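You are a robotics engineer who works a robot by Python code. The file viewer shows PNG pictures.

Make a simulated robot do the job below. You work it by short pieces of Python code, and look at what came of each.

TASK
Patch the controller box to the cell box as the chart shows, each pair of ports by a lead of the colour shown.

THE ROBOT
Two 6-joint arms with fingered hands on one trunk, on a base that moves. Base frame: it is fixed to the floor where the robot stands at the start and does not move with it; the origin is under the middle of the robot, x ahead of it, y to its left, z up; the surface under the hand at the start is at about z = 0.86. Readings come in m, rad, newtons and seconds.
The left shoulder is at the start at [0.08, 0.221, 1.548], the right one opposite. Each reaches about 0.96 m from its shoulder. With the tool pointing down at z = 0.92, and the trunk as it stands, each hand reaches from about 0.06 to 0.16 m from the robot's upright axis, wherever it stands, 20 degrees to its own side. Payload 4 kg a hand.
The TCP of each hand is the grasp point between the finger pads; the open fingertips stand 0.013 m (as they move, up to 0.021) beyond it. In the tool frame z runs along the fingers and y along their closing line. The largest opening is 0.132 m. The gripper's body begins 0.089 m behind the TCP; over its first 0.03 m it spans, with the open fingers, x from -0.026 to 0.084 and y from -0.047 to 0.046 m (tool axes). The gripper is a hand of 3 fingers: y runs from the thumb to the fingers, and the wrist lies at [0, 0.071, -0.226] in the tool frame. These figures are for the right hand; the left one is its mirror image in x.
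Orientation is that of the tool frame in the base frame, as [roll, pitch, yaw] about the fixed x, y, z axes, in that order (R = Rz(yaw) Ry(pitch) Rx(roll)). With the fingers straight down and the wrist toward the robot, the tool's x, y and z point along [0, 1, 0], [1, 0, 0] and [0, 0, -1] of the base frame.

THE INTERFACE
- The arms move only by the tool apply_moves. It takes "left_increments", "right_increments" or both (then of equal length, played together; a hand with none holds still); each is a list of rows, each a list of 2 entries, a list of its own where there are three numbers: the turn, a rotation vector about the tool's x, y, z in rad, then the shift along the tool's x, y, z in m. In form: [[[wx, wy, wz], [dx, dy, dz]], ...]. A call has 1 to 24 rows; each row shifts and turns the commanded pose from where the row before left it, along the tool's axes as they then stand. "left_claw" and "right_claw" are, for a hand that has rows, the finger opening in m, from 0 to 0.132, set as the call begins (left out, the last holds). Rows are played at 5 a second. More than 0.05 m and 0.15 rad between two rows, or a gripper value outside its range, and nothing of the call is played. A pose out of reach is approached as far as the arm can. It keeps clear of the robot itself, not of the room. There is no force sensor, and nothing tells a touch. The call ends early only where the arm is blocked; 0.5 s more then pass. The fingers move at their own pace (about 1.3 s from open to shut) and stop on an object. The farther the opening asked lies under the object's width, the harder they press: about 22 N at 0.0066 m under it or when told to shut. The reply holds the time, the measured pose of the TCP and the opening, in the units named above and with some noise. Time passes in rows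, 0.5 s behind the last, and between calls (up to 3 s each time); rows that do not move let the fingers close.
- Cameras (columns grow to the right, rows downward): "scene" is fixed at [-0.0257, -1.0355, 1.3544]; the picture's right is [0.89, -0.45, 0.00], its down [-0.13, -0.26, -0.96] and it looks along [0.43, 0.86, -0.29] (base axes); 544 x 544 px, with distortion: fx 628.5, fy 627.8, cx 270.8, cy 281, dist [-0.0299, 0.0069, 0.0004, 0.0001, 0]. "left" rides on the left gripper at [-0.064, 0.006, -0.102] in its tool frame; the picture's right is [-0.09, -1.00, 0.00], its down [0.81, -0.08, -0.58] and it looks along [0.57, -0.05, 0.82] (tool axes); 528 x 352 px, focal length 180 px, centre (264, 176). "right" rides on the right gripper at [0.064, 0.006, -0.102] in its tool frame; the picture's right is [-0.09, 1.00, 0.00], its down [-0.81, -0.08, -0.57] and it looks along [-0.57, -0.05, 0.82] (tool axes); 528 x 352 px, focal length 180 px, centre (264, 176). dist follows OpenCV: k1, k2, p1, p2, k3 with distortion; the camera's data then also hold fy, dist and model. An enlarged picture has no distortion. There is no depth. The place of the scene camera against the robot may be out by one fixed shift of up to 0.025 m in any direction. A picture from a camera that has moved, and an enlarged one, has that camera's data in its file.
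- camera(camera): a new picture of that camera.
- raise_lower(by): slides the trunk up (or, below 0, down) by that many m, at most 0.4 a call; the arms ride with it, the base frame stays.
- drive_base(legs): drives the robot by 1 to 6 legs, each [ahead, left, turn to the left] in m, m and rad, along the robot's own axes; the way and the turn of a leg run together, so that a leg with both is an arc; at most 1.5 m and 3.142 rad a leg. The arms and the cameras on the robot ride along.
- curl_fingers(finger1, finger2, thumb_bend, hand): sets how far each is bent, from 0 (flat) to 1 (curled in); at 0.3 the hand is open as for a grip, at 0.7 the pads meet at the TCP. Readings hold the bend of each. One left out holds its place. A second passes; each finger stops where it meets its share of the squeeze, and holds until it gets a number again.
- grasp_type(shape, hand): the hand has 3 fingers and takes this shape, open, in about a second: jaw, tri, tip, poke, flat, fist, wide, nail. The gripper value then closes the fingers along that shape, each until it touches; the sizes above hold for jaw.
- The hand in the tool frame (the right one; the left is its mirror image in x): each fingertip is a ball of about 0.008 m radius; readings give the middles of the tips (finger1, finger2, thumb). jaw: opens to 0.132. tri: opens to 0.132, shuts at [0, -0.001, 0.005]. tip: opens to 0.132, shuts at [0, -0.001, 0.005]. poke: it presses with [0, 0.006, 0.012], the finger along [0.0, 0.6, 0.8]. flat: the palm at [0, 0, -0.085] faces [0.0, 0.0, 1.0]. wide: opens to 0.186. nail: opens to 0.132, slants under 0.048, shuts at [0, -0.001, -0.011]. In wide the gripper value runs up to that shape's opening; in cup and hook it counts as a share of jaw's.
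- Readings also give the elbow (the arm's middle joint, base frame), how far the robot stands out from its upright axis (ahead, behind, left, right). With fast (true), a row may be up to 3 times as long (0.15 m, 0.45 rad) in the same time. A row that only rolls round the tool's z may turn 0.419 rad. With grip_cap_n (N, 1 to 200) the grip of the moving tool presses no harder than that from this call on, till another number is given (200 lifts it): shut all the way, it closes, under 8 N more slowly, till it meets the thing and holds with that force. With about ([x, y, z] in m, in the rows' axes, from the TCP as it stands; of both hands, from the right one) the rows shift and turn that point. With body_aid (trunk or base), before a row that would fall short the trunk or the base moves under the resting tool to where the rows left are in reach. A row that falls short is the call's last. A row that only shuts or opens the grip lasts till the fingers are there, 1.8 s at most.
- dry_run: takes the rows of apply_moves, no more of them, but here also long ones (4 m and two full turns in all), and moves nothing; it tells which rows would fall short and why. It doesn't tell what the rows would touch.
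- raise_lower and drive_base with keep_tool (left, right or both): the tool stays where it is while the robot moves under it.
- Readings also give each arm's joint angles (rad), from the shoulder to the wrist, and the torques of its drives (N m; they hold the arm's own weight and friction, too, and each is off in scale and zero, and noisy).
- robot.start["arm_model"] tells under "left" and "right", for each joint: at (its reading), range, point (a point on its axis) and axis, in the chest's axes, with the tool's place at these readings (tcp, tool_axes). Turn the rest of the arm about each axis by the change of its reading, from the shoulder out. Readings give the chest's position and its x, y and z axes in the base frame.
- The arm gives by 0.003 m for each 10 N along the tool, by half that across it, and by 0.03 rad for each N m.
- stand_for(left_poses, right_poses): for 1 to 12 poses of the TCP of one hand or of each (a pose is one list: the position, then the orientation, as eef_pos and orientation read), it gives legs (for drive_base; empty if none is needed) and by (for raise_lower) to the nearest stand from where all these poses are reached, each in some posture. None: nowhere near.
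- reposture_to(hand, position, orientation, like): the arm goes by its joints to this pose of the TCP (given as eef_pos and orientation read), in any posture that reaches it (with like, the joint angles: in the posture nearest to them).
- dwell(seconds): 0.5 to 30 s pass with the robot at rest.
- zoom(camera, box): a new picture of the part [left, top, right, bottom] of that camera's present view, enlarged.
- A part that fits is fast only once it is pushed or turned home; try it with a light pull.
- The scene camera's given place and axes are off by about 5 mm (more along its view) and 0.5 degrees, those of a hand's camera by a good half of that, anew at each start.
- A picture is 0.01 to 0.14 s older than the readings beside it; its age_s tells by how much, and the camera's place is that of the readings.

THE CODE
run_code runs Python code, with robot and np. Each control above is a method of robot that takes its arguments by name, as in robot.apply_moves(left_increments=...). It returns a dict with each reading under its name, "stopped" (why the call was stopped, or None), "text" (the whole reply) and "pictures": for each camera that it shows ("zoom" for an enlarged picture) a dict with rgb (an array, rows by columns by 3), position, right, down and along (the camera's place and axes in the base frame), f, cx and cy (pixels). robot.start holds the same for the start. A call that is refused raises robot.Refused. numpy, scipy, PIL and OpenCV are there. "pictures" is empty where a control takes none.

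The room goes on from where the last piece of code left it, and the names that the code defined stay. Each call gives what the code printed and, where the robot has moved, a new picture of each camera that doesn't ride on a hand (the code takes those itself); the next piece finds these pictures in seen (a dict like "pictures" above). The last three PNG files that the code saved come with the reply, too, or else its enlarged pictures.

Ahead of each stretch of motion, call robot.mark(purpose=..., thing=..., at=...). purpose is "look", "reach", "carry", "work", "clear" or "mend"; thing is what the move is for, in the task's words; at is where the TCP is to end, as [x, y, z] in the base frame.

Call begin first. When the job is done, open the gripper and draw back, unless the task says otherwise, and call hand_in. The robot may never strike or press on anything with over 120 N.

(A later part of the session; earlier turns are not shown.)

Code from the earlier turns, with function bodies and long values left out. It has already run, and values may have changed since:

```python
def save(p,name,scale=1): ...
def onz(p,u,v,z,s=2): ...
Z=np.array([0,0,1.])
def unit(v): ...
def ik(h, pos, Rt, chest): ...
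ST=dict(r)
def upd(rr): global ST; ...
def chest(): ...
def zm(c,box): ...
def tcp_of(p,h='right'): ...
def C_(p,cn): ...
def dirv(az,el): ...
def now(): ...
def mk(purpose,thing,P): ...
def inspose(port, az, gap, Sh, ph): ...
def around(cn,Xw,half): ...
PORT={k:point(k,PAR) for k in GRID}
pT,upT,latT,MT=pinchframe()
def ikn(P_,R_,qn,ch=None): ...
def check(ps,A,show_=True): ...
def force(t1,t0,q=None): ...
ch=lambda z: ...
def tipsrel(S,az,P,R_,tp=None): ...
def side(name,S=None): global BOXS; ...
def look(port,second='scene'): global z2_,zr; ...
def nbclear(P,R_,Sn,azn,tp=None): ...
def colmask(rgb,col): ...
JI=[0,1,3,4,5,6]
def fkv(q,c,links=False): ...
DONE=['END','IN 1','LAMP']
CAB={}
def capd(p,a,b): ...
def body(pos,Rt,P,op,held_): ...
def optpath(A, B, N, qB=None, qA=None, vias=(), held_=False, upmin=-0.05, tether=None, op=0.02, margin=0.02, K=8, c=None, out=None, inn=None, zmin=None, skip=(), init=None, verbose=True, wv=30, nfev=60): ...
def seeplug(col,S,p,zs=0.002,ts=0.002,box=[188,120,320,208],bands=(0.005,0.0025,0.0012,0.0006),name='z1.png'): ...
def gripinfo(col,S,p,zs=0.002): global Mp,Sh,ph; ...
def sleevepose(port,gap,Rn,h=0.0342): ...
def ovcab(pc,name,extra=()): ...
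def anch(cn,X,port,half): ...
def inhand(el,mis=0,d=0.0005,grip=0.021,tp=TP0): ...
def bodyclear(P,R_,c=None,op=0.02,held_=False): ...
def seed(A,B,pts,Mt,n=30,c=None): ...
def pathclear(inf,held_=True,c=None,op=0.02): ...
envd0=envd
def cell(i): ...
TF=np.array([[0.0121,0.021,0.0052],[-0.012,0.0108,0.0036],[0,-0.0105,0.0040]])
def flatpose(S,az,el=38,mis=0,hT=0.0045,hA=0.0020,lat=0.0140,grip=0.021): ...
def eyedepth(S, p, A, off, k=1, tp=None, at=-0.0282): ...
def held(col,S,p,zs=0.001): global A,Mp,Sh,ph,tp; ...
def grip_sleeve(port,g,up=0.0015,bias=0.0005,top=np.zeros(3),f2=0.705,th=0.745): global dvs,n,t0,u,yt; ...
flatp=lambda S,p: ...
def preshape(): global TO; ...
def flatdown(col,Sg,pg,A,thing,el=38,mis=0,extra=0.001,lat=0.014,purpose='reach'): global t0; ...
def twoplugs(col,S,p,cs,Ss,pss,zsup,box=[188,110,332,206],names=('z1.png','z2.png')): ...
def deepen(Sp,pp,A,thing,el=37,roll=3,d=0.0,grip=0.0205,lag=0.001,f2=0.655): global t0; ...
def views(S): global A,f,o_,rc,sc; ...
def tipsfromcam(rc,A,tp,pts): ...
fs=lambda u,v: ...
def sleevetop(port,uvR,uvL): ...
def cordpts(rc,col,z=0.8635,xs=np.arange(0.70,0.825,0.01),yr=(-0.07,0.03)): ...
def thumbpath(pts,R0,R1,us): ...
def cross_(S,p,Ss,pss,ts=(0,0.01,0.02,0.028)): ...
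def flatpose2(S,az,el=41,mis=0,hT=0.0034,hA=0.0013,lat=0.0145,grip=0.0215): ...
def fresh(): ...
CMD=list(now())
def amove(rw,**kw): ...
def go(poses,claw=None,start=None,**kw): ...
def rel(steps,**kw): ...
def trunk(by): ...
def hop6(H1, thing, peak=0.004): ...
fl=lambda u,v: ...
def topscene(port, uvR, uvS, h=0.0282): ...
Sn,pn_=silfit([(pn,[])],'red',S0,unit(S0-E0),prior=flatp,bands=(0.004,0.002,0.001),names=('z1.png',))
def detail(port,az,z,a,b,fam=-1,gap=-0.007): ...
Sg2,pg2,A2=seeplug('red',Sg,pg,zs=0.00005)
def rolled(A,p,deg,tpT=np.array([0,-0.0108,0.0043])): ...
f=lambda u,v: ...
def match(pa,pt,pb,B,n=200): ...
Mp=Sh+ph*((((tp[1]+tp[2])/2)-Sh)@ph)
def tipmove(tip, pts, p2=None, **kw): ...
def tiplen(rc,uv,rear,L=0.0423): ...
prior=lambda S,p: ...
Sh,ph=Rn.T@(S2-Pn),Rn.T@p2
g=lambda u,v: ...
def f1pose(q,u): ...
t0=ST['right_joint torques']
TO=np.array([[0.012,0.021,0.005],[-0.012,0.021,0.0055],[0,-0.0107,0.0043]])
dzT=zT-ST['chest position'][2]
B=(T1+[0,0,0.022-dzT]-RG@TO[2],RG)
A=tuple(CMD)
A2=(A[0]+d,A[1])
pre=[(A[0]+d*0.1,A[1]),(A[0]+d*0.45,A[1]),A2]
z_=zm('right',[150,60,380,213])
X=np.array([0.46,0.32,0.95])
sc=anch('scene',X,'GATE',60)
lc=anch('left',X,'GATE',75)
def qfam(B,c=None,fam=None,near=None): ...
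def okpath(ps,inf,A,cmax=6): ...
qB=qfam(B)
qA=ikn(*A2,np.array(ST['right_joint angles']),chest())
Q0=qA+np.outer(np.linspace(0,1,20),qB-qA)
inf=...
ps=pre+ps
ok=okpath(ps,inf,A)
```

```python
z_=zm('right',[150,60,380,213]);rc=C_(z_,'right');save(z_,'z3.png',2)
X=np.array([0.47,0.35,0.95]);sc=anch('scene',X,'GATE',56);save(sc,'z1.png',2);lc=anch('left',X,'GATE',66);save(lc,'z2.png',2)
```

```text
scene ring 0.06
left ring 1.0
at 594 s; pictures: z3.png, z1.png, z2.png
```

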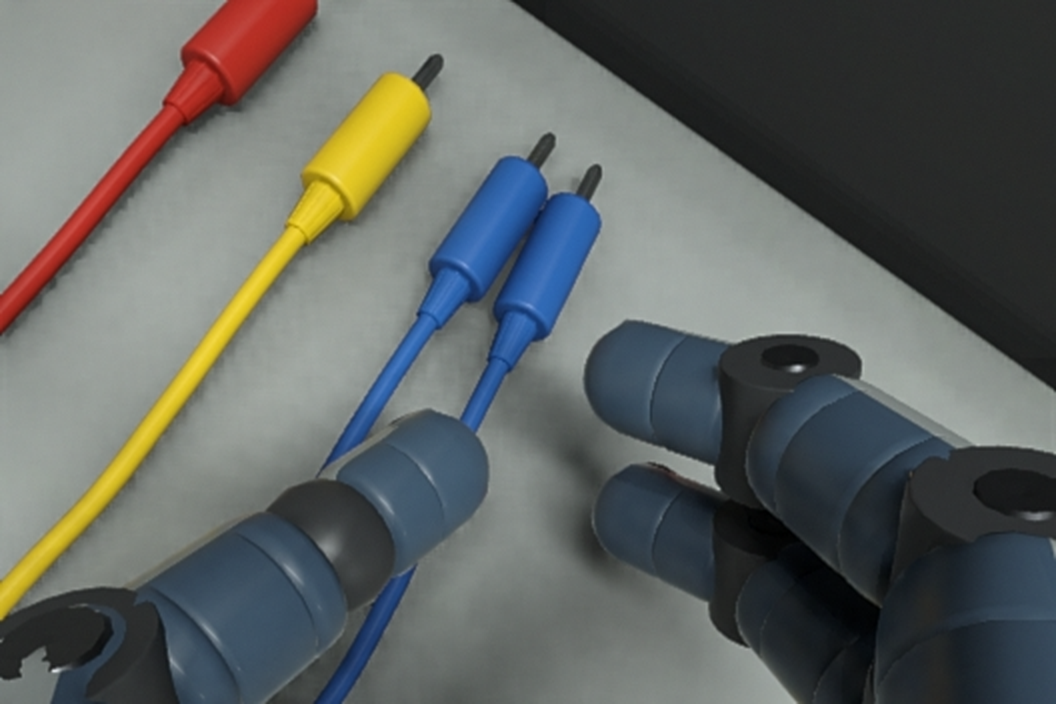

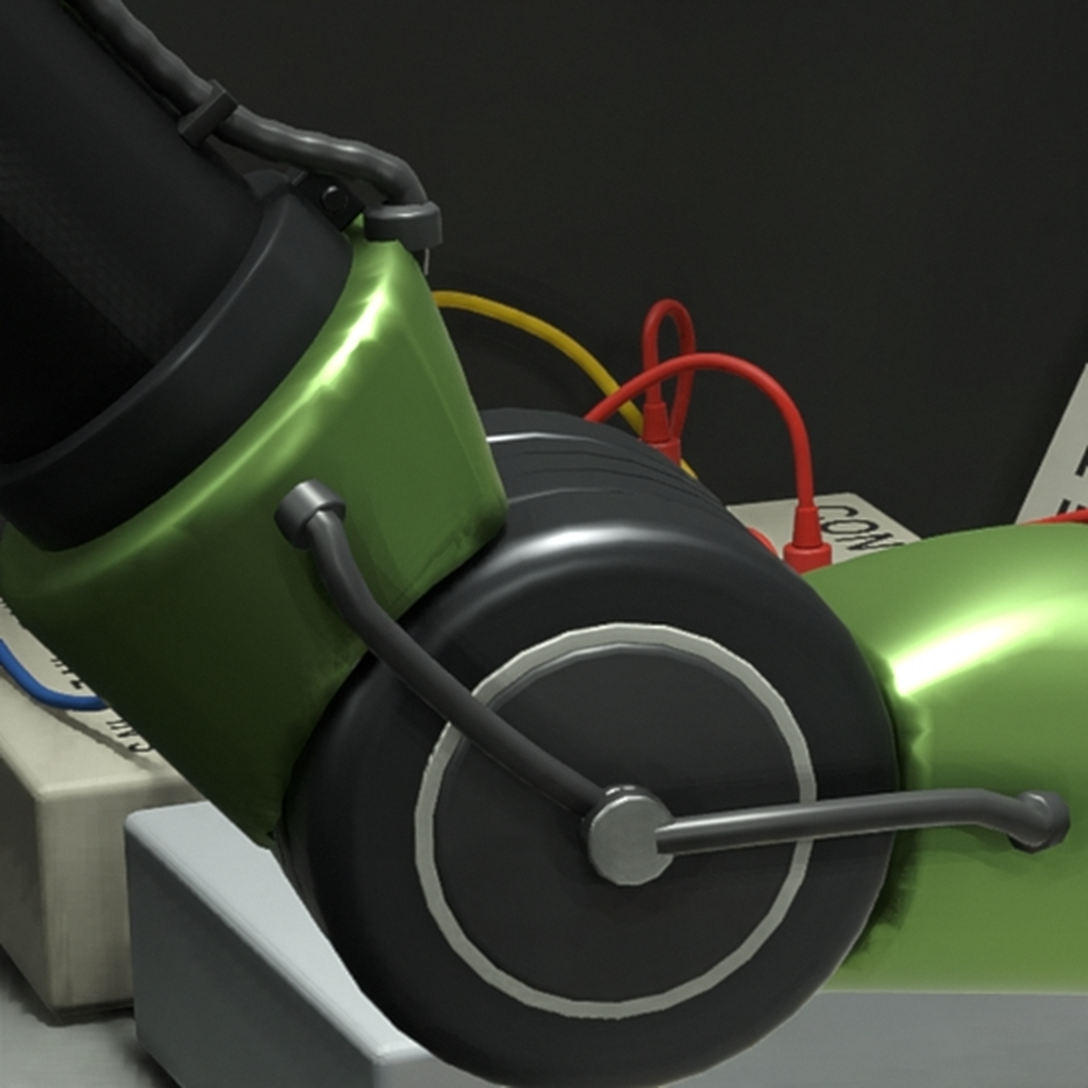

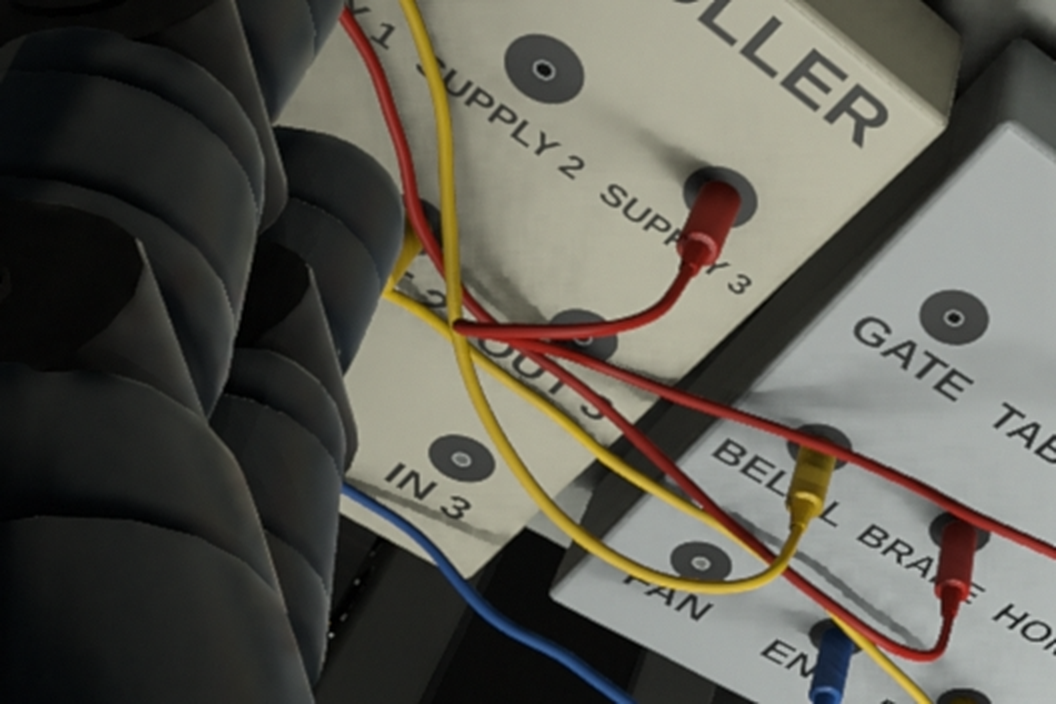

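```python
aF,bF=inhand(41,2,d=0.001,grip=0.0215,tp=TF)
LK=[(np.array([0.012,0.021,0.005]),0.008),(np.array([0.012,0.038,-0.008]),0.0095),(np.array([0.012,0.045,-0.026]),0.009),(np.array([0.012,0.047,-0.046]),0.011),(np.array([-0.012,0.029,-0.008]),0.0095),(np.array([-0.012,0.04,-0.046]),0.011)]
def room(port,az,plugs,a=aF,b=bF,zs=(1.30,1.34,1.38,1.42,1.46,1.50,1.54,1.58)):
    B=inspose(port,az,-0.007,a,b);F=sleevepose(port,0,B[1]);best=None
    for z in zs:
        s=[[x for x in ik('right',*P_,ch(z)) if x[0][5]<0] for P_ in(B,F)]
        if not(s[0] and s[1]): continue
        m=min(s[0][0][1],s[1][0][1]);q=s[0][0][0];pe,Re,Pe=fkv(q[JI][None],ch(z),True);bb,rad=body(pe,Re,Pe,0.02,False);bb=bb[0]
        bb=np.vstack([bb,B[0]+np.array([c for c,_ in LK])@B[1].T]);rad=np.r_[rad,[r_ for _,r_ in LK]]
        d={k:(capd(bb,PORT[k],PORT[k]+[0,0,0.036])-0.0055-rad).min() for k in plugs if k!=port};k=min(d,key=d.get);D=(envd0(bb[None],list(DONE)[1:])[0]-rad[:,None]).min(0)
        r=(min(m,0.25)+min(D[5],0.03)*5+min(d[k],0.02)*5,z,round(float(m),2),round(float(q[6]),1),k,int(d[k]*1e3),int(D[5]*1e3),int(D[2]*1e3))
        if best is None or r[0]>best[0]: best=r
    return best
ALL=list(PORT)
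for port in('GATE','TABLE','HOME','OUT 3','FAN','SUPPLY 2','IN 2','IN 3'):
    out=[]
    for az in range(-180,31,15):
        r=room(port,az,ALL,zs=(1.32,1.38,1.44,1.50,1.56))
        if r and r[2]>0.05: out.append((az,)+r[1:7])
    print(port,out)
```

```text
GATE [(-180, 1.44, 0.3, -1.0, 'BELT L', 10, 143), (-165, 1.56, 0.69, -0.8, 'BELT L', 0, 141), (-150, 1.32, 0.58, -1.6, 'BELT L', -11, 137), (-135, 1.32, 0.5, -1.9, 'BELT L', 0, 133), (-120, 1.32, 0.48, -2.2, 'BRAKE', 10, 131), (-105, 1.32, 0.33, -2.7, 'BRAKE', 8, 129), (-90, 1.56, 0.54, 2.4, 'TABLE', 3, 128), (-75, 1.44, 0.33, 2.7, 'TABLE', -8, 111), (-60, 1.38, 0.38, 2.6, 'TABLE', -8, 86), (-45, 1.32, 0.41, 2.6, 'TABLE', -4, 66), (-30, 1.32, 0.31, 2.4, 'TABLE', 7, 52), (-15, 1.38, 0.2, 2.0, 'TABLE', 13, 42)]
TABLE [(-180, 1.32, 0.25, -1.4, 'BELT L', 10, 143), (-165, 1.32, 0.5, -1.5, 'BRAKE', 0, 141), (-150, 1.32, 0.46, -1.7, 'BRAKE', -11, 137), (-135, 1.32, 0.4, -2.0, 'BRAKE', 0, 134), (-120, 1.32, 0.4, -2.4, 'HOME', 10, 131), (-105, 1.56, 0.24, 2.7, 'HOME', 8, 129), (-90, 1.5, 0.37, 2.6, 'LAMP', 3, 128), (-75, 1.44, 0.4, 2.6, 'LAMP', -8, 113), (-60, 1.32, 0.27, 2.7, 'LAMP', -8, 86), (-45, 1.32, 0.39, 2.6, 'LAMP', -4, 66), (-30, 1.38, 0.26, 2.2, 'LAMP', 7, 52), (-15, 1.44, 0.19, 1.8, 'LAMP', 13, 45)]
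HOME [(-180, 1.38, 0.25, -1.3, 'END', 10, 210), (-165, 1.56, 0.73, -0.9, 'BELT R', 0, 206), (-150, 1.38, 0.34, -1.5, 'BELT R', -11, 202), (-135, 1.38, 0.3, -1.9, 'BELT R', 0, 199), (-120, 1.38, 0.31, -2.5, 'BELT R', 13, 196), (-105, 1.56, 0.46, 2.5, 'BELT R', 25, 194), (-90, 1.44, 0.27, 2.7, 'BELT R', 32, 193), (-75, 1.38, 0.28, 2.7, 'LAMP', 30, 191), (-60, 1.32, 0.25, 2.7, 'LAMP', 30, 162), (-45, 1.32, 0.26, 2.6, 'LAMP', 32, 136), (-30, 1.56, 0.33, 1.8, 'BRAKE', 29, 117), (-15, 1.56, 0.22, 1.5, 'LAMP', 24, 109)]
OUT 3 [(-180, 1.56, 0.25, -0.5, 'IN 3', 7, 220), (-165, 1.56, 0.46, -0.7, 'IN 3', 0, 216), (-150, 1.32, 0.47, -1.5, 'IN 3', -11, 212), (-135, 1.32, 0.53, -1.7, 'IN 3', 4, 208), (-120, 1.32, 0.46, -1.9, 'IN 3', 15, 205), (-105, 1.32, 0.45, -2.3, 'FAN', 13, 204), (-90, 1.32, 0.26, -2.7, 'BRAKE', 14, 203), (-75, 1.5, 0.3, 2.7, 'BELT L', 11, 184), (-60, 1.44, 0.37, 2.6, 'BELT L', 2, 159), (-45, 1.32, 0.25, 2.7, 'BELT L', 0, 140), (-30, 1.32, 0.42, 2.6, 'BELT L', 14, 126), (-15, 1.32, 0.26, 2.4, 'SUPPLY 3', 21, 116), (0, 1.38, 0.16, 2.0, 'SUPPLY 3', 7, 92)]
FAN [(-180, 1.56, 0.14, -0.6, 'END', 18, 279), (-165, 1.44, 0.25, -1.1, 'END', 16, 276), (-150, 1.32, 0.34, -1.5, 'END', 17, 271), (-135, 1.38, 0.37, -1.5, 'END', 21, 267), (-120, 1.38, 0.32, -1.8, 'END', 24, 264), (-105, 1.56, 0.83, -1.9, 'BELT R', 13, 262), (-90, 1.56, 0.33, 2.6, 'END', 3, 259), (-75, 1.5, 0.4, 2.6, 'END', -8, 239), (-60, 1.44, 0.4, 2.6, 'END', -8, 214), (-45, 1.38, 0.38, 2.6, 'END', -4, 194), (-30, 1.32, 0.31, 2.6, 'END', 7, 180), (-15, 1.5, 0.29, 2.0, 'BRAKE', 8, 170), (0, 1.56, 0.26, 1.6, 'BRAKE', 10, 146)]
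SUPPLY 2 [(-180, 1.44, 0.23, -0.8, 'OUT 2', 7, 149), (-165, 1.56, 0.31, -0.5, 'OUT 2', 0, 147), (-150, 1.32, 0.58, -1.5, 'OUT 2', -11, 143), (-135, 1.32, 0.81, -1.7, 'OUT 2', 4, 140), (-120, 1.32, 0.75, -1.9, 'OUT 3', 8, 137), (-105, 1.32, 0.67, -2.3, 'OUT 3', 10, 135), (-90, 1.56, 0.31, 2.6, 'SUPPLY 3', 0, 135), (-75, 1.5, 0.41, 2.6, 'SUPPLY 3', -9, 117), (-60, 1.38, 0.3, 2.7, 'SUPPLY 3', -10, 93), (-45, 1.32, 0.39, 2.6, 'SUPPLY 3', -1, 73), (-30, 1.32, 0.55, 2.4, 'SUPPLY 3', 8, 59)]
IN 2 [(-165, 1.56, 0.32, -0.6, 'IN 3', 15, 282), (-150, 1.32, 0.31, -1.4, 'IN 3', 18, 278), (-135, 1.32, 0.55, -1.6, 'IN 3', 22, 274), (-120, 1.32, 0.51, -1.8, 'IN 3', 25, 271), (-105, 1.32, 0.46, -2.0, 'IN 3', 13, 269), (-90, 1.32, 0.47, -2.5, 'IN 3', 0, 266), (-75, 1.56, 0.33, 2.6, 'IN 3', -9, 245), (-60, 1.5, 0.41, 2.6, 'IN 3', -10, 220), (-45, 1.38, 0.28, 2.7, 'IN 3', -1, 200), (-30, 1.32, 0.32, 2.7, 'IN 3', 8, 186), (-15, 1.32, 0.39, 2.5, 'OUT 3', 8, 176), (0, 1.44, 0.34, 2.0, 'OUT 2', 7, 153), (15, 1.38, 0.13, 1.9, 'OUT 2', -1, 140)]
IN 3 [(-180, 1.56, 0.11, -0.5, 'IN 2', 20, 290), (-165, 1.56, 0.3, -0.7, 'IN 2', 27, 285), (-150, 1.32, 0.32, -1.5, 'IN 2', 33, 281), (-135, 1.32, 0.44, -1.6, 'IN 2', 37, 277), (-120, 1.32, 0.35, -1.8, 'OUT 3', 41, 274), (-105, 1.32, 0.32, -2.1, 'END', 22, 273), (-90, 1.32, 0.34, -2.6, 'END', 16, 269), (-75, 1.56, 0.45, 2.5, 'FAN', 14, 248), (-60, 1.44, 0.27, 2.7, 'FAN', 5, 223), (-45, 1.38, 0.31, 2.7, 'FAN', 3, 203), (-30, 1.32, 0.31, 2.7, 'FAN', 17, 189), (-15, 1.56, 0.55, 1.8, 'SUPPLY 3', 15, 179), (0, 1.5, 0.31, 1.8, 'OUT 3', 7, 156), (15, 1.44, 0.08, 1.8, 'OUT 3', -1, 143)]
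at 594 s; pictures: none, as the robot has not moved
```

```python
A=tcp_of(z_);print((A[0]-CMD[0])*1e3)
c3=np.array([onz(rc,*q,z) for q,z in zip([(498,362),(470,425),(400,580),(365,645),(332,700)],(0.8665,0.866,0.8645,0.8637,0.863))]);c2=np.array([onz(rc,*q,z) for q,z in zip([(427,322),(382,392),(335,462)],(0.8665,0.866,0.865))])
print(np.round(c3,4).tolist(),np.round(c2,4).tolist(),np.round(A[0]+A[1]@TO[2],4))
def byeye(rc,tip,rear,z=0.8667):
    a,b=onz(rc,*tip,z),onz(rc,*rear,z);p=unit(a-b);return a-p*0.0141,p,np.linalg.norm(a-b)
for nm,t_,r_ in[('b3',(598,165),(521,322)),('b2',(551,134),(456,278)),('y1',(439,55),(329,193))]:
    S_,p_,L=byeye(rc,t_,r_);print(nm,np.round(S_,4),round(np.degrees(np.arctan2(p_[1],p_[0])),1),round(L,4))
```

```text
[ 0.2079 -3.0067  1.0275]
[[0.8183, -0.0062, 0.8665], [0.8043, -0.0083, 0.866], [0.7725, -0.0129, 0.8645], [0.7597, -0.0139, 0.8637], [0.749, -0.0142, 0.863]] [[0.817, 0.0092, 0.8665], [0.8002, 0.0085, 0.866], [0.7843, 0.0083, 0.865]] [ 0.7822 -0.007   0.8936]
b3 [ 0.856  -0.0025  0.8667] 6.5 0.042
b2 [0.8554 0.0103 0.8667] 1.8 0.0412
y1 [0.8554 0.0384 0.8667] 0.6 0.0413
at 594 s; pictures: none, as the robot has not moved
```

```python
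Sb3=np.array([0.856,-0.0025,0.8667]);Sb2=np.array([0.8554,0.0103,0.8667]);yr=np.interp(0.797,c3[::-1,0],c3[::-1,1]);print(yr)
dv=np.array([-0.002,-0.027,0]);G=flatpose(Sb3+dv,np.radians(9),41,3,hT=0.0036,hA=0.0021,lat=0.015);TG=G[0]+G[1]@TF[2];print(TG,nbclear(*G,Sb2,0.03))
T1=np.array([0.797,yr+0.0060,0.8709])
pts=[T1+[-0.006,0,0.014],T1+[-0.001,0.0003,0.005],T1+dv*0.03-Z*0.0002,T1+dv*0.2-Z*0.0004,T1+dv*0.52-Z*0.0004,T1+dv*0.87-Z*0.0004,T1+dv*1.03,T1+dv+[0,0.002,0.007],T1+dv+[0.014,0.006,0.015],TG+[-0.008,0,0.016],TG+[0,0,0.015]]
ps=thumbpath(pts,A[1],G[1],[0.5,1]+[1]*9);mk('reach','second blue lead, far plug (drag it clear of its neighbour first)',G[0]);go(ps,start=A)
```

```text
-0.009335548479884503
[ 0.8302 -0.0181  0.8703] [46.0, 7.1]
t 597.0 err [ 0.7 -1.1 -1.5] to CMD [ 1.  -3.9 -0.2] [-0.002  0.003 -0.001] cz 1.3329
at 597 s; pictures: scene
```

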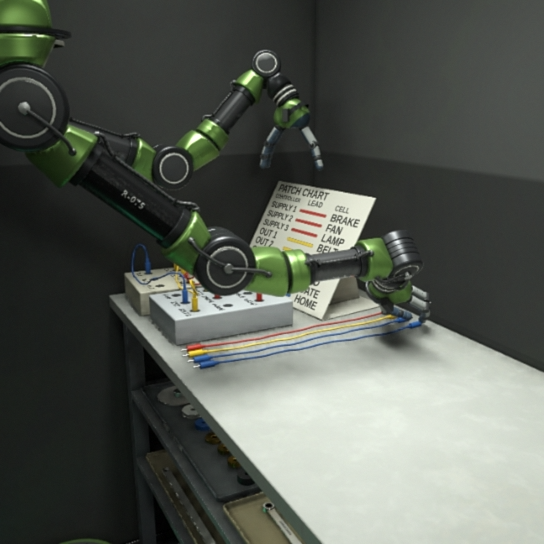

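```python
z_=zm('right',[150,60,380,213]);rc=C_(z_,'right');save(z_,'z3.png',2)
Sg,pg,A=seeplug('blue',Sb3+dv,dirv(np.radians(7),0),zs=0.00005);azg=np.arctan2(pg[1],pg[0]);print(tipsrel(Sg,azg,*A).tolist(),(A[0]-CMD[0])*1e3)
```

```text
S [ 0.8572 -0.0274  0.8667] az 6.6 tilt 0.1 misfit [0.086] shift [] bleed [-0.1]
[[4.6, -8.8, 34.5], [16.7, -20.9, 17.7], [24.6, 12.1, 16.9]] [ 1.4696 -2.8688 -0.4613]
at 597 s; pictures: z3.png, z1.png
```

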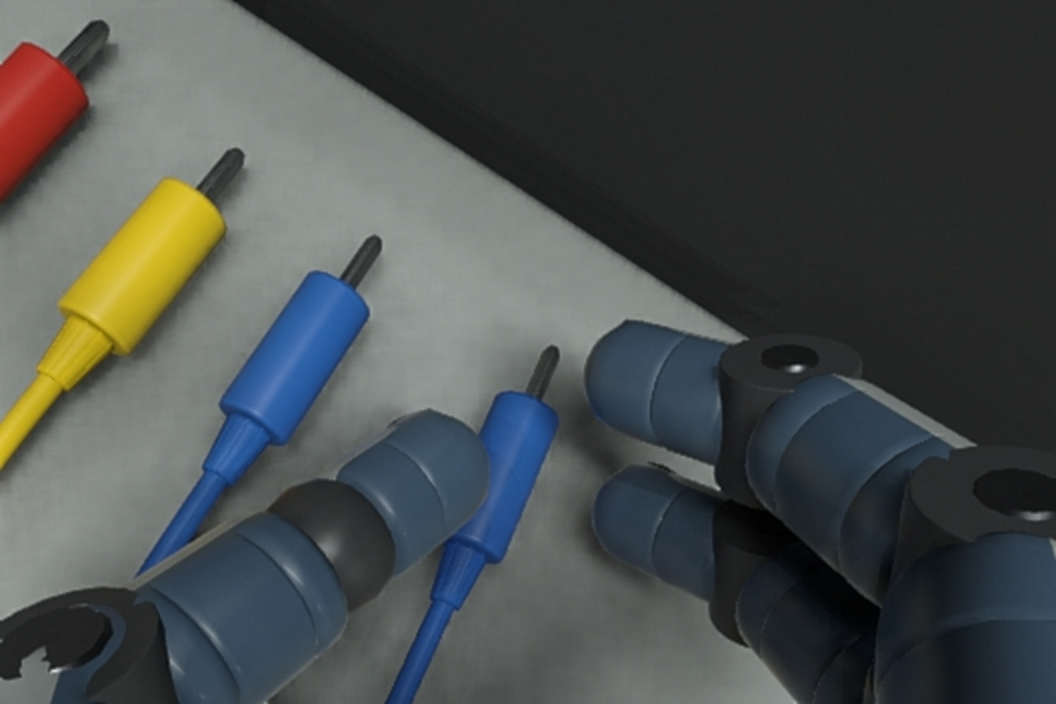

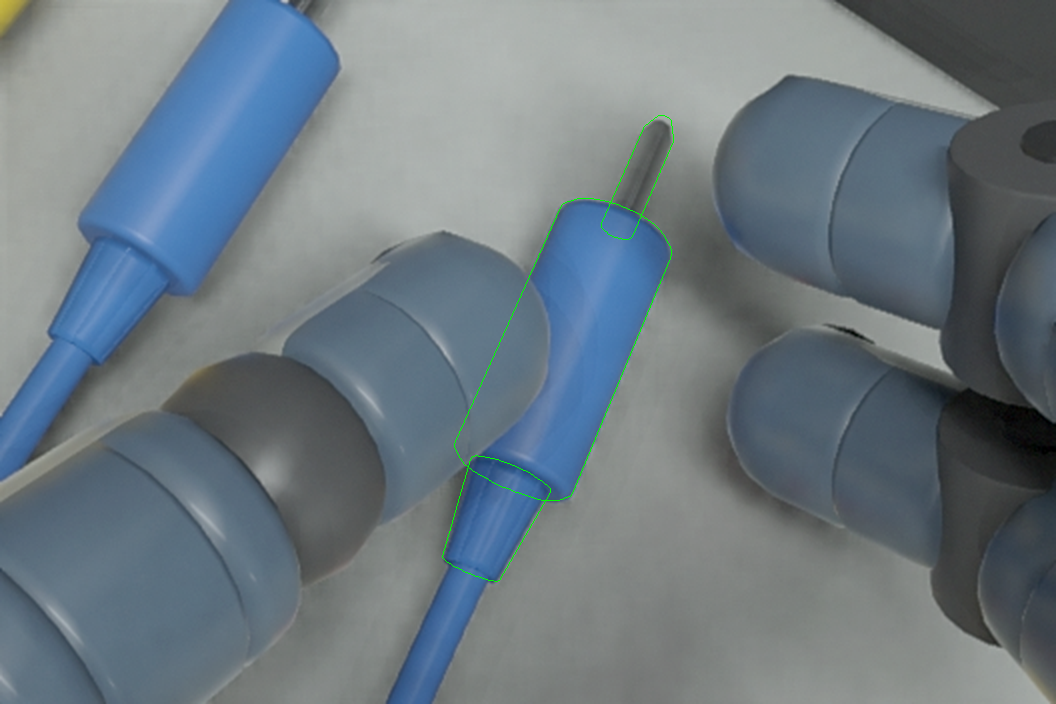

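```python
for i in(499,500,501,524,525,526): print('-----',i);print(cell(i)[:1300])
print(Sn,pn_)
```

```text
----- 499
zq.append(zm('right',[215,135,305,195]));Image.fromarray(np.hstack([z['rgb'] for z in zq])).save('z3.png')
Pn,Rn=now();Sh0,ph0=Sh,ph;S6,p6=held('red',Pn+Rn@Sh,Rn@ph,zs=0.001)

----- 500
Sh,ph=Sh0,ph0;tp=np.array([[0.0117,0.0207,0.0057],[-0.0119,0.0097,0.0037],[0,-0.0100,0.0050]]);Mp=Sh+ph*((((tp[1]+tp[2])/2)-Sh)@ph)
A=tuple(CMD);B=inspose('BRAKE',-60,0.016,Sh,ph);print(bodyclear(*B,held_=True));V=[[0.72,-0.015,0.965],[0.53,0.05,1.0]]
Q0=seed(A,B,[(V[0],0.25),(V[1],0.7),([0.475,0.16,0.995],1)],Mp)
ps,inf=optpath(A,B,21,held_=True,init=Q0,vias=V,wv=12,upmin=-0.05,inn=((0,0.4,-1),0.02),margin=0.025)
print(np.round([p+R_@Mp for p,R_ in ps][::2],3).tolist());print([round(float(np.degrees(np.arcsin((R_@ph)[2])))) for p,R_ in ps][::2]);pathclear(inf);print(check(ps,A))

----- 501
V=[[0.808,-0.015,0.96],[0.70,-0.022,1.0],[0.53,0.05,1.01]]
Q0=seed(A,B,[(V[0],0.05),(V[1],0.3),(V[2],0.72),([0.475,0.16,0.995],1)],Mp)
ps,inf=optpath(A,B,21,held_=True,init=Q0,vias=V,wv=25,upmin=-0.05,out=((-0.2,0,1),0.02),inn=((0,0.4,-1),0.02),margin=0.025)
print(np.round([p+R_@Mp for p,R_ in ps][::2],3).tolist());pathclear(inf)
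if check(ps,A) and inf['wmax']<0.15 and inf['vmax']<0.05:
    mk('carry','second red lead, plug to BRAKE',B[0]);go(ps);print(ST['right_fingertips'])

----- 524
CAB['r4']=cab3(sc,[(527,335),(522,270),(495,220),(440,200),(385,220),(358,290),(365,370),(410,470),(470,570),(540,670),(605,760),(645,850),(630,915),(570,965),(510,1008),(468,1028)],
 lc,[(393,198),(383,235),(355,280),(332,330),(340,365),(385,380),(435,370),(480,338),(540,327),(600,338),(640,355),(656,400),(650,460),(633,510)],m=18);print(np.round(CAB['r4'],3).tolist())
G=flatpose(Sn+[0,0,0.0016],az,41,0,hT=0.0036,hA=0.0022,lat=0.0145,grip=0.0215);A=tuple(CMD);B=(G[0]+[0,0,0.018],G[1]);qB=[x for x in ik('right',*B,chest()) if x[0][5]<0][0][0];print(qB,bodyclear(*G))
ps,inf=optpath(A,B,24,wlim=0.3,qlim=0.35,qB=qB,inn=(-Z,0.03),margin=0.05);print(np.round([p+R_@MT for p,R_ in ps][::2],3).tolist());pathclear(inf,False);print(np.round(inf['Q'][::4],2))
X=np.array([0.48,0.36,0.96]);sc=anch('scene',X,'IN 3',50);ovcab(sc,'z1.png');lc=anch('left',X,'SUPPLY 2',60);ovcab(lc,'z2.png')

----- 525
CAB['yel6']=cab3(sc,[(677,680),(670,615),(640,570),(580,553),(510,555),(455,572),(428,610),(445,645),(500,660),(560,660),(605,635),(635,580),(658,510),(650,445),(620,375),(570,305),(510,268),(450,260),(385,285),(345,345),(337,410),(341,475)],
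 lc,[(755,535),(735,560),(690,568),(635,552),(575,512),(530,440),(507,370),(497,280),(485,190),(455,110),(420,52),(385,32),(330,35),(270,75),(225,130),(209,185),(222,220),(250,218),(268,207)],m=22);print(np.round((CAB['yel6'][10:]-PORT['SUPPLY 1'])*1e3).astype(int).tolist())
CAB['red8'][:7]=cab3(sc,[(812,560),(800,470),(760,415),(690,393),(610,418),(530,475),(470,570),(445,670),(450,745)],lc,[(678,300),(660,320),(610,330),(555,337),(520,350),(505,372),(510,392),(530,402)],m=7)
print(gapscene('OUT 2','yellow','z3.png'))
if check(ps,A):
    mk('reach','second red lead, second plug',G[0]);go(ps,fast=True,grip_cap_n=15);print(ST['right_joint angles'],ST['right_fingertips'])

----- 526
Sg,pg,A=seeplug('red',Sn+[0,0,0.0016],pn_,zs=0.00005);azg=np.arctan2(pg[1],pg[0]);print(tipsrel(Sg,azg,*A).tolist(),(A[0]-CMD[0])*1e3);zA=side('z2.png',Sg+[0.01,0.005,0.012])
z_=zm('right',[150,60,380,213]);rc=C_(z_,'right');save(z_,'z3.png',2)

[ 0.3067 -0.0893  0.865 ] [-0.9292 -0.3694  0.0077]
at 597 s; pictures: none, as the robot has not moved
```

```python
def pinchdown(col,Sg,pg,A,mis=2,lat=0.0148,press=0.0015,nb=None):
    global t0,G,Sg2,pg2,A2
    azg=np.arctan2(pg[1],pg[0]);G=flatpose(Sg,azg,41,mis,hT=0.0036,hA=0.0022,lat=lat,grip=0.0215);left_=np.cross(Z,dirv(azg,0))
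    if nb is not None: print('neighbour',nbclear(*G,*nb))
    h=(A[0]-G[0])[2];t0=ST['right_joint torques'];ps=[(G[0]+Z*z+left_*l,G[1]) for z,l in((0.018,0.001),(0.011,0.0008),(0.005,0.0004),(0.001,0),(-press,0)) if z<h-0.002]
    go(ps,start=A);print(force(ST['right_joint torques'],t0),ST['right_fingertips'])
    Sg2,pg2,A2=seeplug(col,Sg,pg,zs=0.00005);az2=np.arctan2(pg2[1],pg2[0]);tr=tipsrel(Sg2,az2,*A2,tp=ST['right_fingertips']);print(tr.tolist(),(A2[0]-G[0])*1e3);return tr
mk('reach','second blue lead, far plug',G[0]);tr=pinchdown('blue',Sg,pg,A,nb=(Sb2,0.03))
```

```text
neighbour [43.8, 3.1]
t 598.5 err [-1.6  0.1  0.1] to CMD [-0.2 -2.8 -0.4] [-0.001 -0.005 -0.   ] cz 1.3329
[-0.672  -0.7171 -0.2978] [[0.0117, 0.0217, 0.0051], [-0.0125, 0.021, 0.0058], [0.0002, -0.0097, 0.0036]]
S [ 0.8549 -0.0279  0.8667] az 6.5 tilt 0.0 misfit [0.093] shift [] bleed [-0.2]
[[2.5, -6.8, 20.7], [15.3, -17.6, 3.3], [21.3, 15.1, 3.8]] [-1.3833  0.4093 -0.7612]
at 598 s; pictures: scene, z1.png
```

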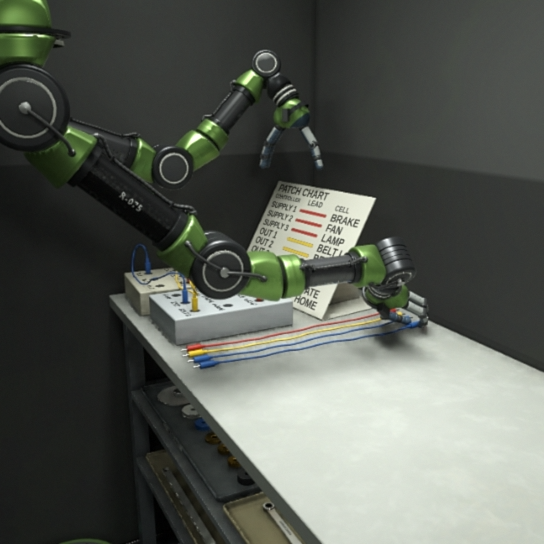

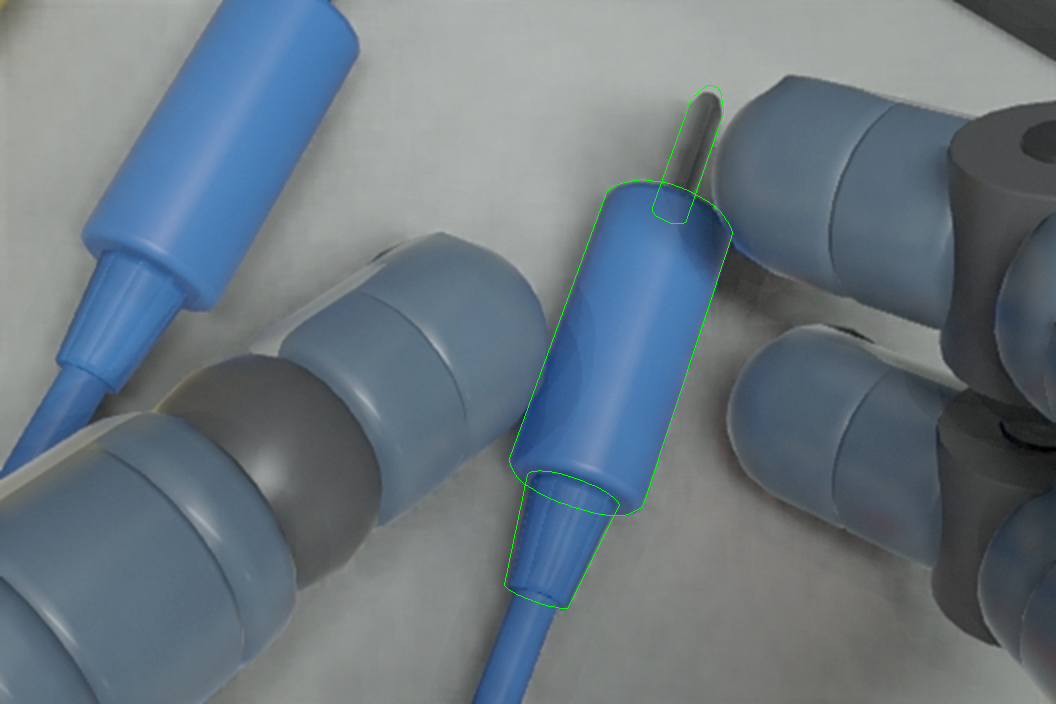

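```python
rel([[0,0,-0.0011]]);print(force(ST['right_joint torques'],t0))
Sg2,pg2,A2=seeplug('blue',Sg2,pg2,zs=0.00005);tr=tipsrel(Sg2,np.arctan2(pg2[1],pg2[0]),*A2,tp=ST['right_fingertips']);print(tr.tolist())
r=upd(robot.curl_fingers(finger2=0.73,hand='right'));print(r['right_bend'],r['right_fingertips'])
```

```text
t 599.4 None moved [0.0974 0.1933 0.5264] asked [ 0.   0.  -1.1] to CMD [ 0.1 -2.3  1.9] [[0.0117, 0.0217, 0.0051], [-0.0125, 0.021, 0.0058], [0.0001, -0.0097, 0.0046]] [0.62, 0.62, 0.7]
[ 2.001  -0.3107 -3.9153]
S [ 0.8549 -0.028   0.8667] az 6.5 tilt 0.0 misfit [0.096] shift [] bleed [-0.2]
[[2.4, -6.5, 21.3], [15.2, -17.4, 3.8], [20.5, 15.4, 3.6]]
[0.62, 0.71, 0.68] [[0.0117, 0.0217, 0.0051], [-0.0117, 0.0068, 0.003], [-0.0003, -0.0135, 0.004]]
at 601 s; pictures: scene, z1.png
```

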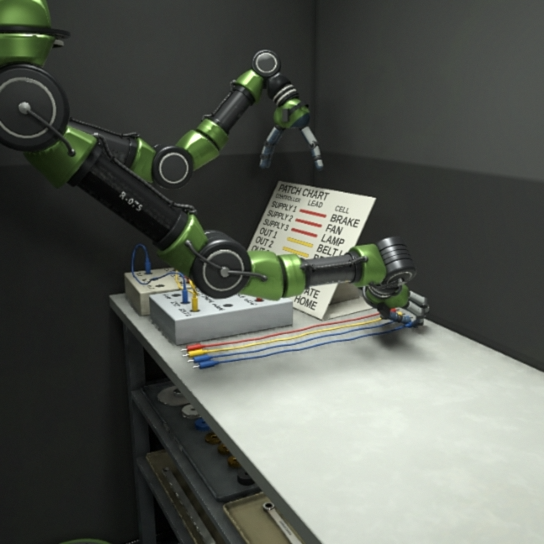

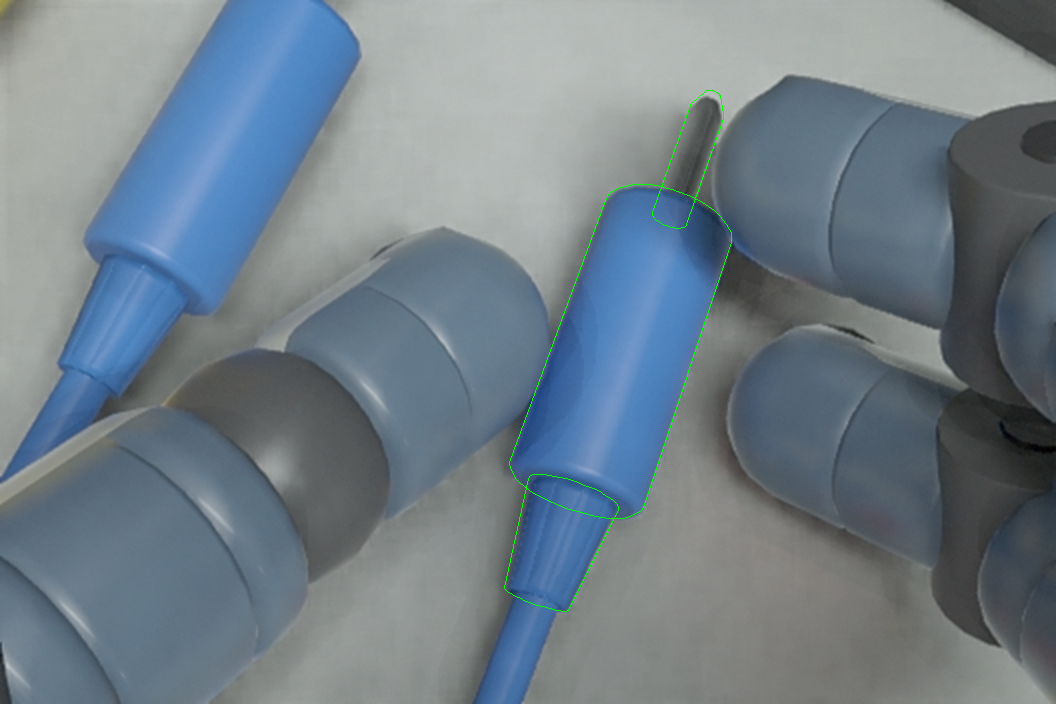

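```python
Sg3,pg3,A3=gripinfo('blue',Sg2,pg2,zs=0.00005);tp=np.array(ST['right_fingertips']);print(tipsrel(Sg3,np.arctan2(pg3[1],pg3[0]),*A3,tp=tp).tolist(),force(ST['right_joint torques'],t0),(A3[0]-CMD[0])*1e3);zA=side('z2.png',Sg3+[-0.01,0.0,0.006])
```

```text
S [ 0.8556 -0.0234  0.8667] az 3.1 tilt 0.1 misfit [0.094] shift [] bleed [-0.3]
tips [[0.0117, 0.0217, 0.0051], [-0.0117, 0.0068, 0.003], [-0.0003, -0.0135, 0.004]] d,grip,angle [ 2.6 21.5 41.2] axial A-T -1.9 tip distance 23.3
[[0.9, -11.0, 21.9], [20.5, -10.4, 2.2], [22.4, 12.8, 3.0]] [-1.2914  1.0035 -4.9316] [ 2.1854 -1.949   2.4357]
at 601 s; pictures: z1.png, z2.png
```

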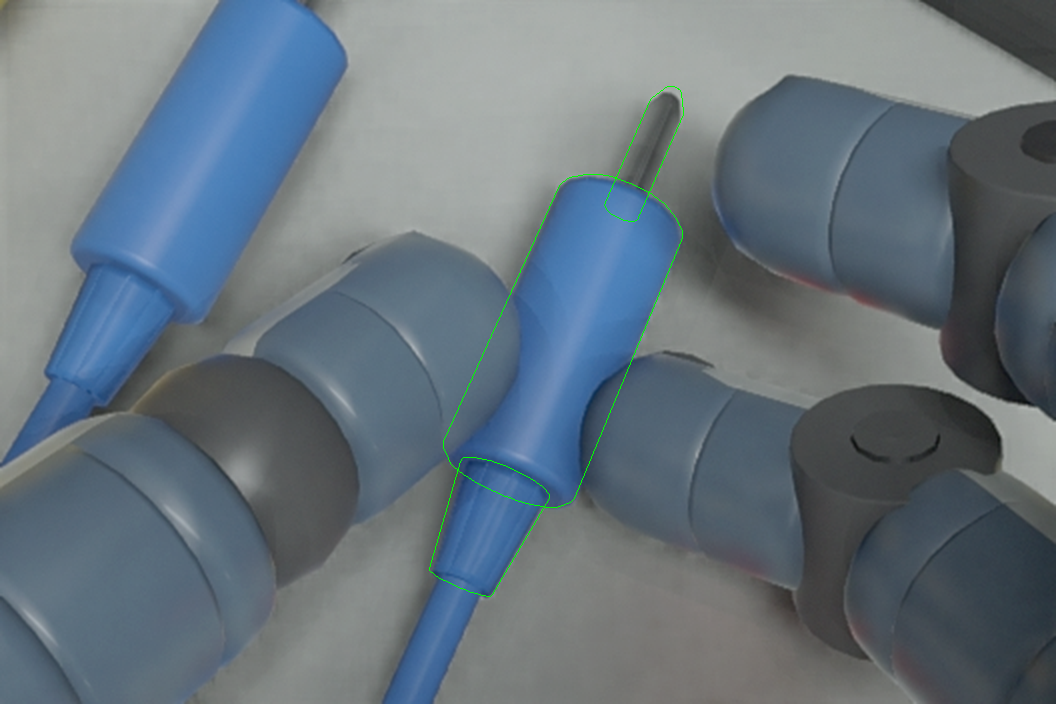

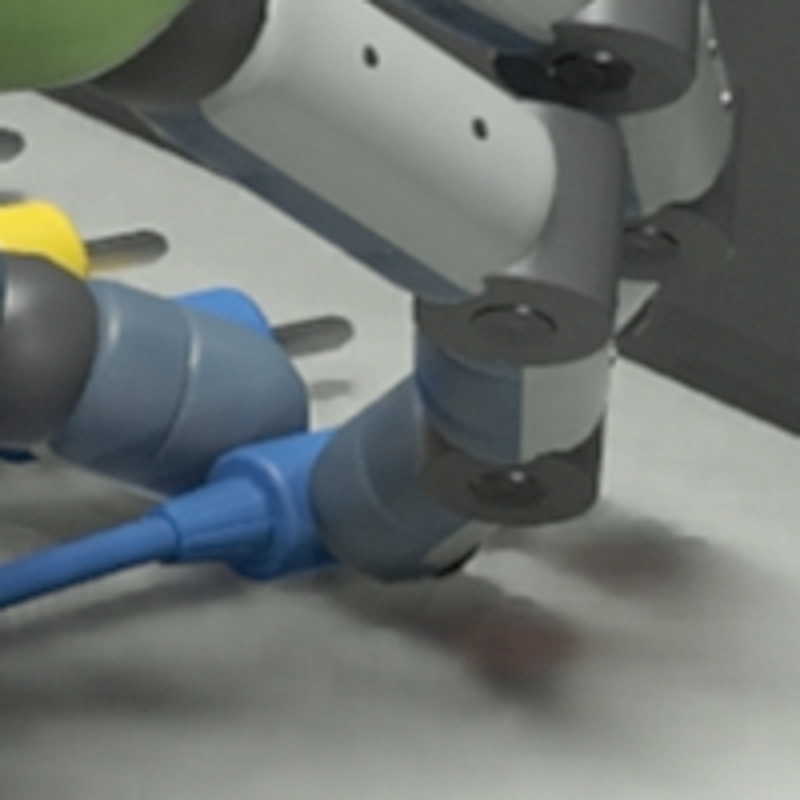

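```python
CAB['r4']=np.array([[0.4697,0.193,0.96],[0.468,0.196,0.975],[0.462,0.215,0.975],[0.457,0.245,0.96],[0.452,0.28,0.945],[0.447,0.32,0.935],[0.45,0.355,0.93],[0.47,0.39,0.922],[0.50,0.42,0.921],[0.525,0.45,0.924],[0.545,0.475,0.95],[0.542,0.468,0.985],[0.539,0.452,0.965]])
zc_=ST['chest position'][2]+0.03;cc=ch(zc_);A=(CMD[0]+Z*0.03,CMD[1]);B=inspose('HOME',-60,0.016,Sh,ph);print(bodyclear(*B,c=cc,held_=True))
V=[[0.812,-0.025,0.965],[0.72,-0.03,1.01],[0.55,0.03,1.02]]
qA=ikn(*A,np.array(ST['right_joint angles']),cc);qB=qfam(B,cc,1)
Q0=seed(A,B,[(V[0],0.05),(V[1],0.3),(V[2],0.72),([0.475,0.11,0.995],1)],Mp,c=cc)
ps,inf=optpath(A,B,21,held_=True,init=Q0,vias=V,wv=25,upmin=-0.05,out=((-0.2,0,1),0.02),inn=((0,0.3,-1),0.02),margin=0.025,c=cc,qA=qA,qB=qB)
print(np.round([p+R_@Mp for p,R_ in ps][::2],3).tolist());pathclear(inf,c=cc);print(np.round(inf['Q'][::4],2))
```

```text
([0.04, 0.1, 0.0, 1.92, 1.2, -1.52, 2.62], 0.38, {'cell': 16, 'plugs': 26, 'cables': 38})
{'cost': 0.55, 'pen': {'len': 0.11, 'rot': 0.09, 'q': 0.08, 'acc': 0.17, 'qacc': 0.09}, 'clear': {'cell': 0.039, 'plugs': 0.038}, 'wmax': 0.108, 'vmax': 0.032, 'upmin': 0.0, 'end': [0.159, 0.007]}
[[0.83, -0.023, 0.904], [0.82, -0.024, 0.943], [0.797, -0.028, 0.975], [0.754, -0.031, 0.999], [0.699, -0.027, 1.013], [0.639, -0.012, 1.019], [0.58, 0.013, 1.021], [0.53, 0.049, 1.017], [0.494, 0.09, 1.007], [0.473, 0.122, 0.992], [0.47, 0.133, 0.97]]
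table [29, 39, 58, 76, 92, 99, 99, 99, 99, 99, 99, 99, 99, 99, 99, 99, 99, 99, 99, 99, 85, 76]
cell [99, 99, 99, 99, 99, 99, 99, 99, 99, 99, 99, 99, 99, 99, 99, 86, 69, 56, 49, 39, 25, 16]
plugs [99, 99, 99, 99, 99, 99, 99, 99, 99, 99, 99, 99, 99, 99, 86, 66, 50, 41, 39, 38, 31, 26]
[[ 0.11  0.74  0.    0.81  0.78 -1.37  0.44]
 [ 0.14  0.74  0.    1.02  0.87 -1.57  0.77]
 [ 0.19  0.64  0.    1.37  1.01 -1.78  1.3 ]
 [ 0.21  0.44  0.    1.73  1.17 -1.86  1.87]
 [ 0.14  0.25  0.    1.94  1.24 -1.76  2.33]
 [ 0.05  0.11  0.    1.93  1.21 -1.55  2.6 ]]
at 601 s; pictures: none, as the robot has not moved
```

```python
def tipd(): t=np.array(ST['right_fingertips']);return np.linalg.norm(t[1]-t[2])*1e3
def bluefrac(col):
    z=zm('right',[252,158,262,165]);return float(colmask(z['rgb'],col).mean()),z
mk('carry','second blue lead, plug to HOME',B[0]);trunk(0.03);zq=zm('right',[215,135,305,195]);save(zq,'z3.png',1);print(tipd())
if tipd()>20.5 and inf['wmax']<0.15 and inf['vmax']<0.05: go(ps);print(ST['right_fingertips'],tipd())
```

```text
602.1 None [0.0054, 0.1686, 1.3589] to CMD [ 2.6 -1.9 -1.5] [[0.0117, 0.0217, 0.0051], [-0.0117, 0.0068, 0.003], [-0.0003, -0.0135, 0.004]]
23.303433223454437
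t 607.0 err [-0.3 -0.4 -0.7] to CMD [-0.3 -0.4 -0.7] [ 0.001 -0.004 -0.002] cz 1.3586
[[0.0117, 0.0217, 0.0051], [-0.012, 0.0058, 0.0028], [-0.0003, -0.0135, 0.004]] 22.601327394646535
at 607 s; pictures: scene, z3.png
```

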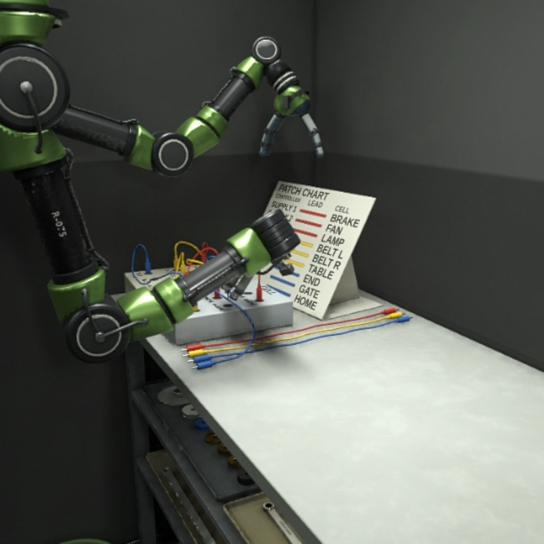

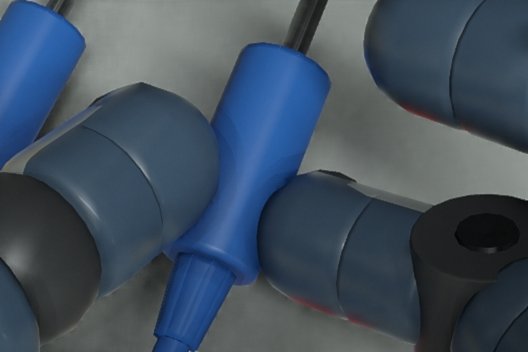

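```python
look('HOME');save(around('left',np.array([0.43,0.05,0.9]),110),'z3.png',2)
```

```text
crop origin (384, 410)
at 607 s; pictures: z1.png, z2.png, z3.png
```

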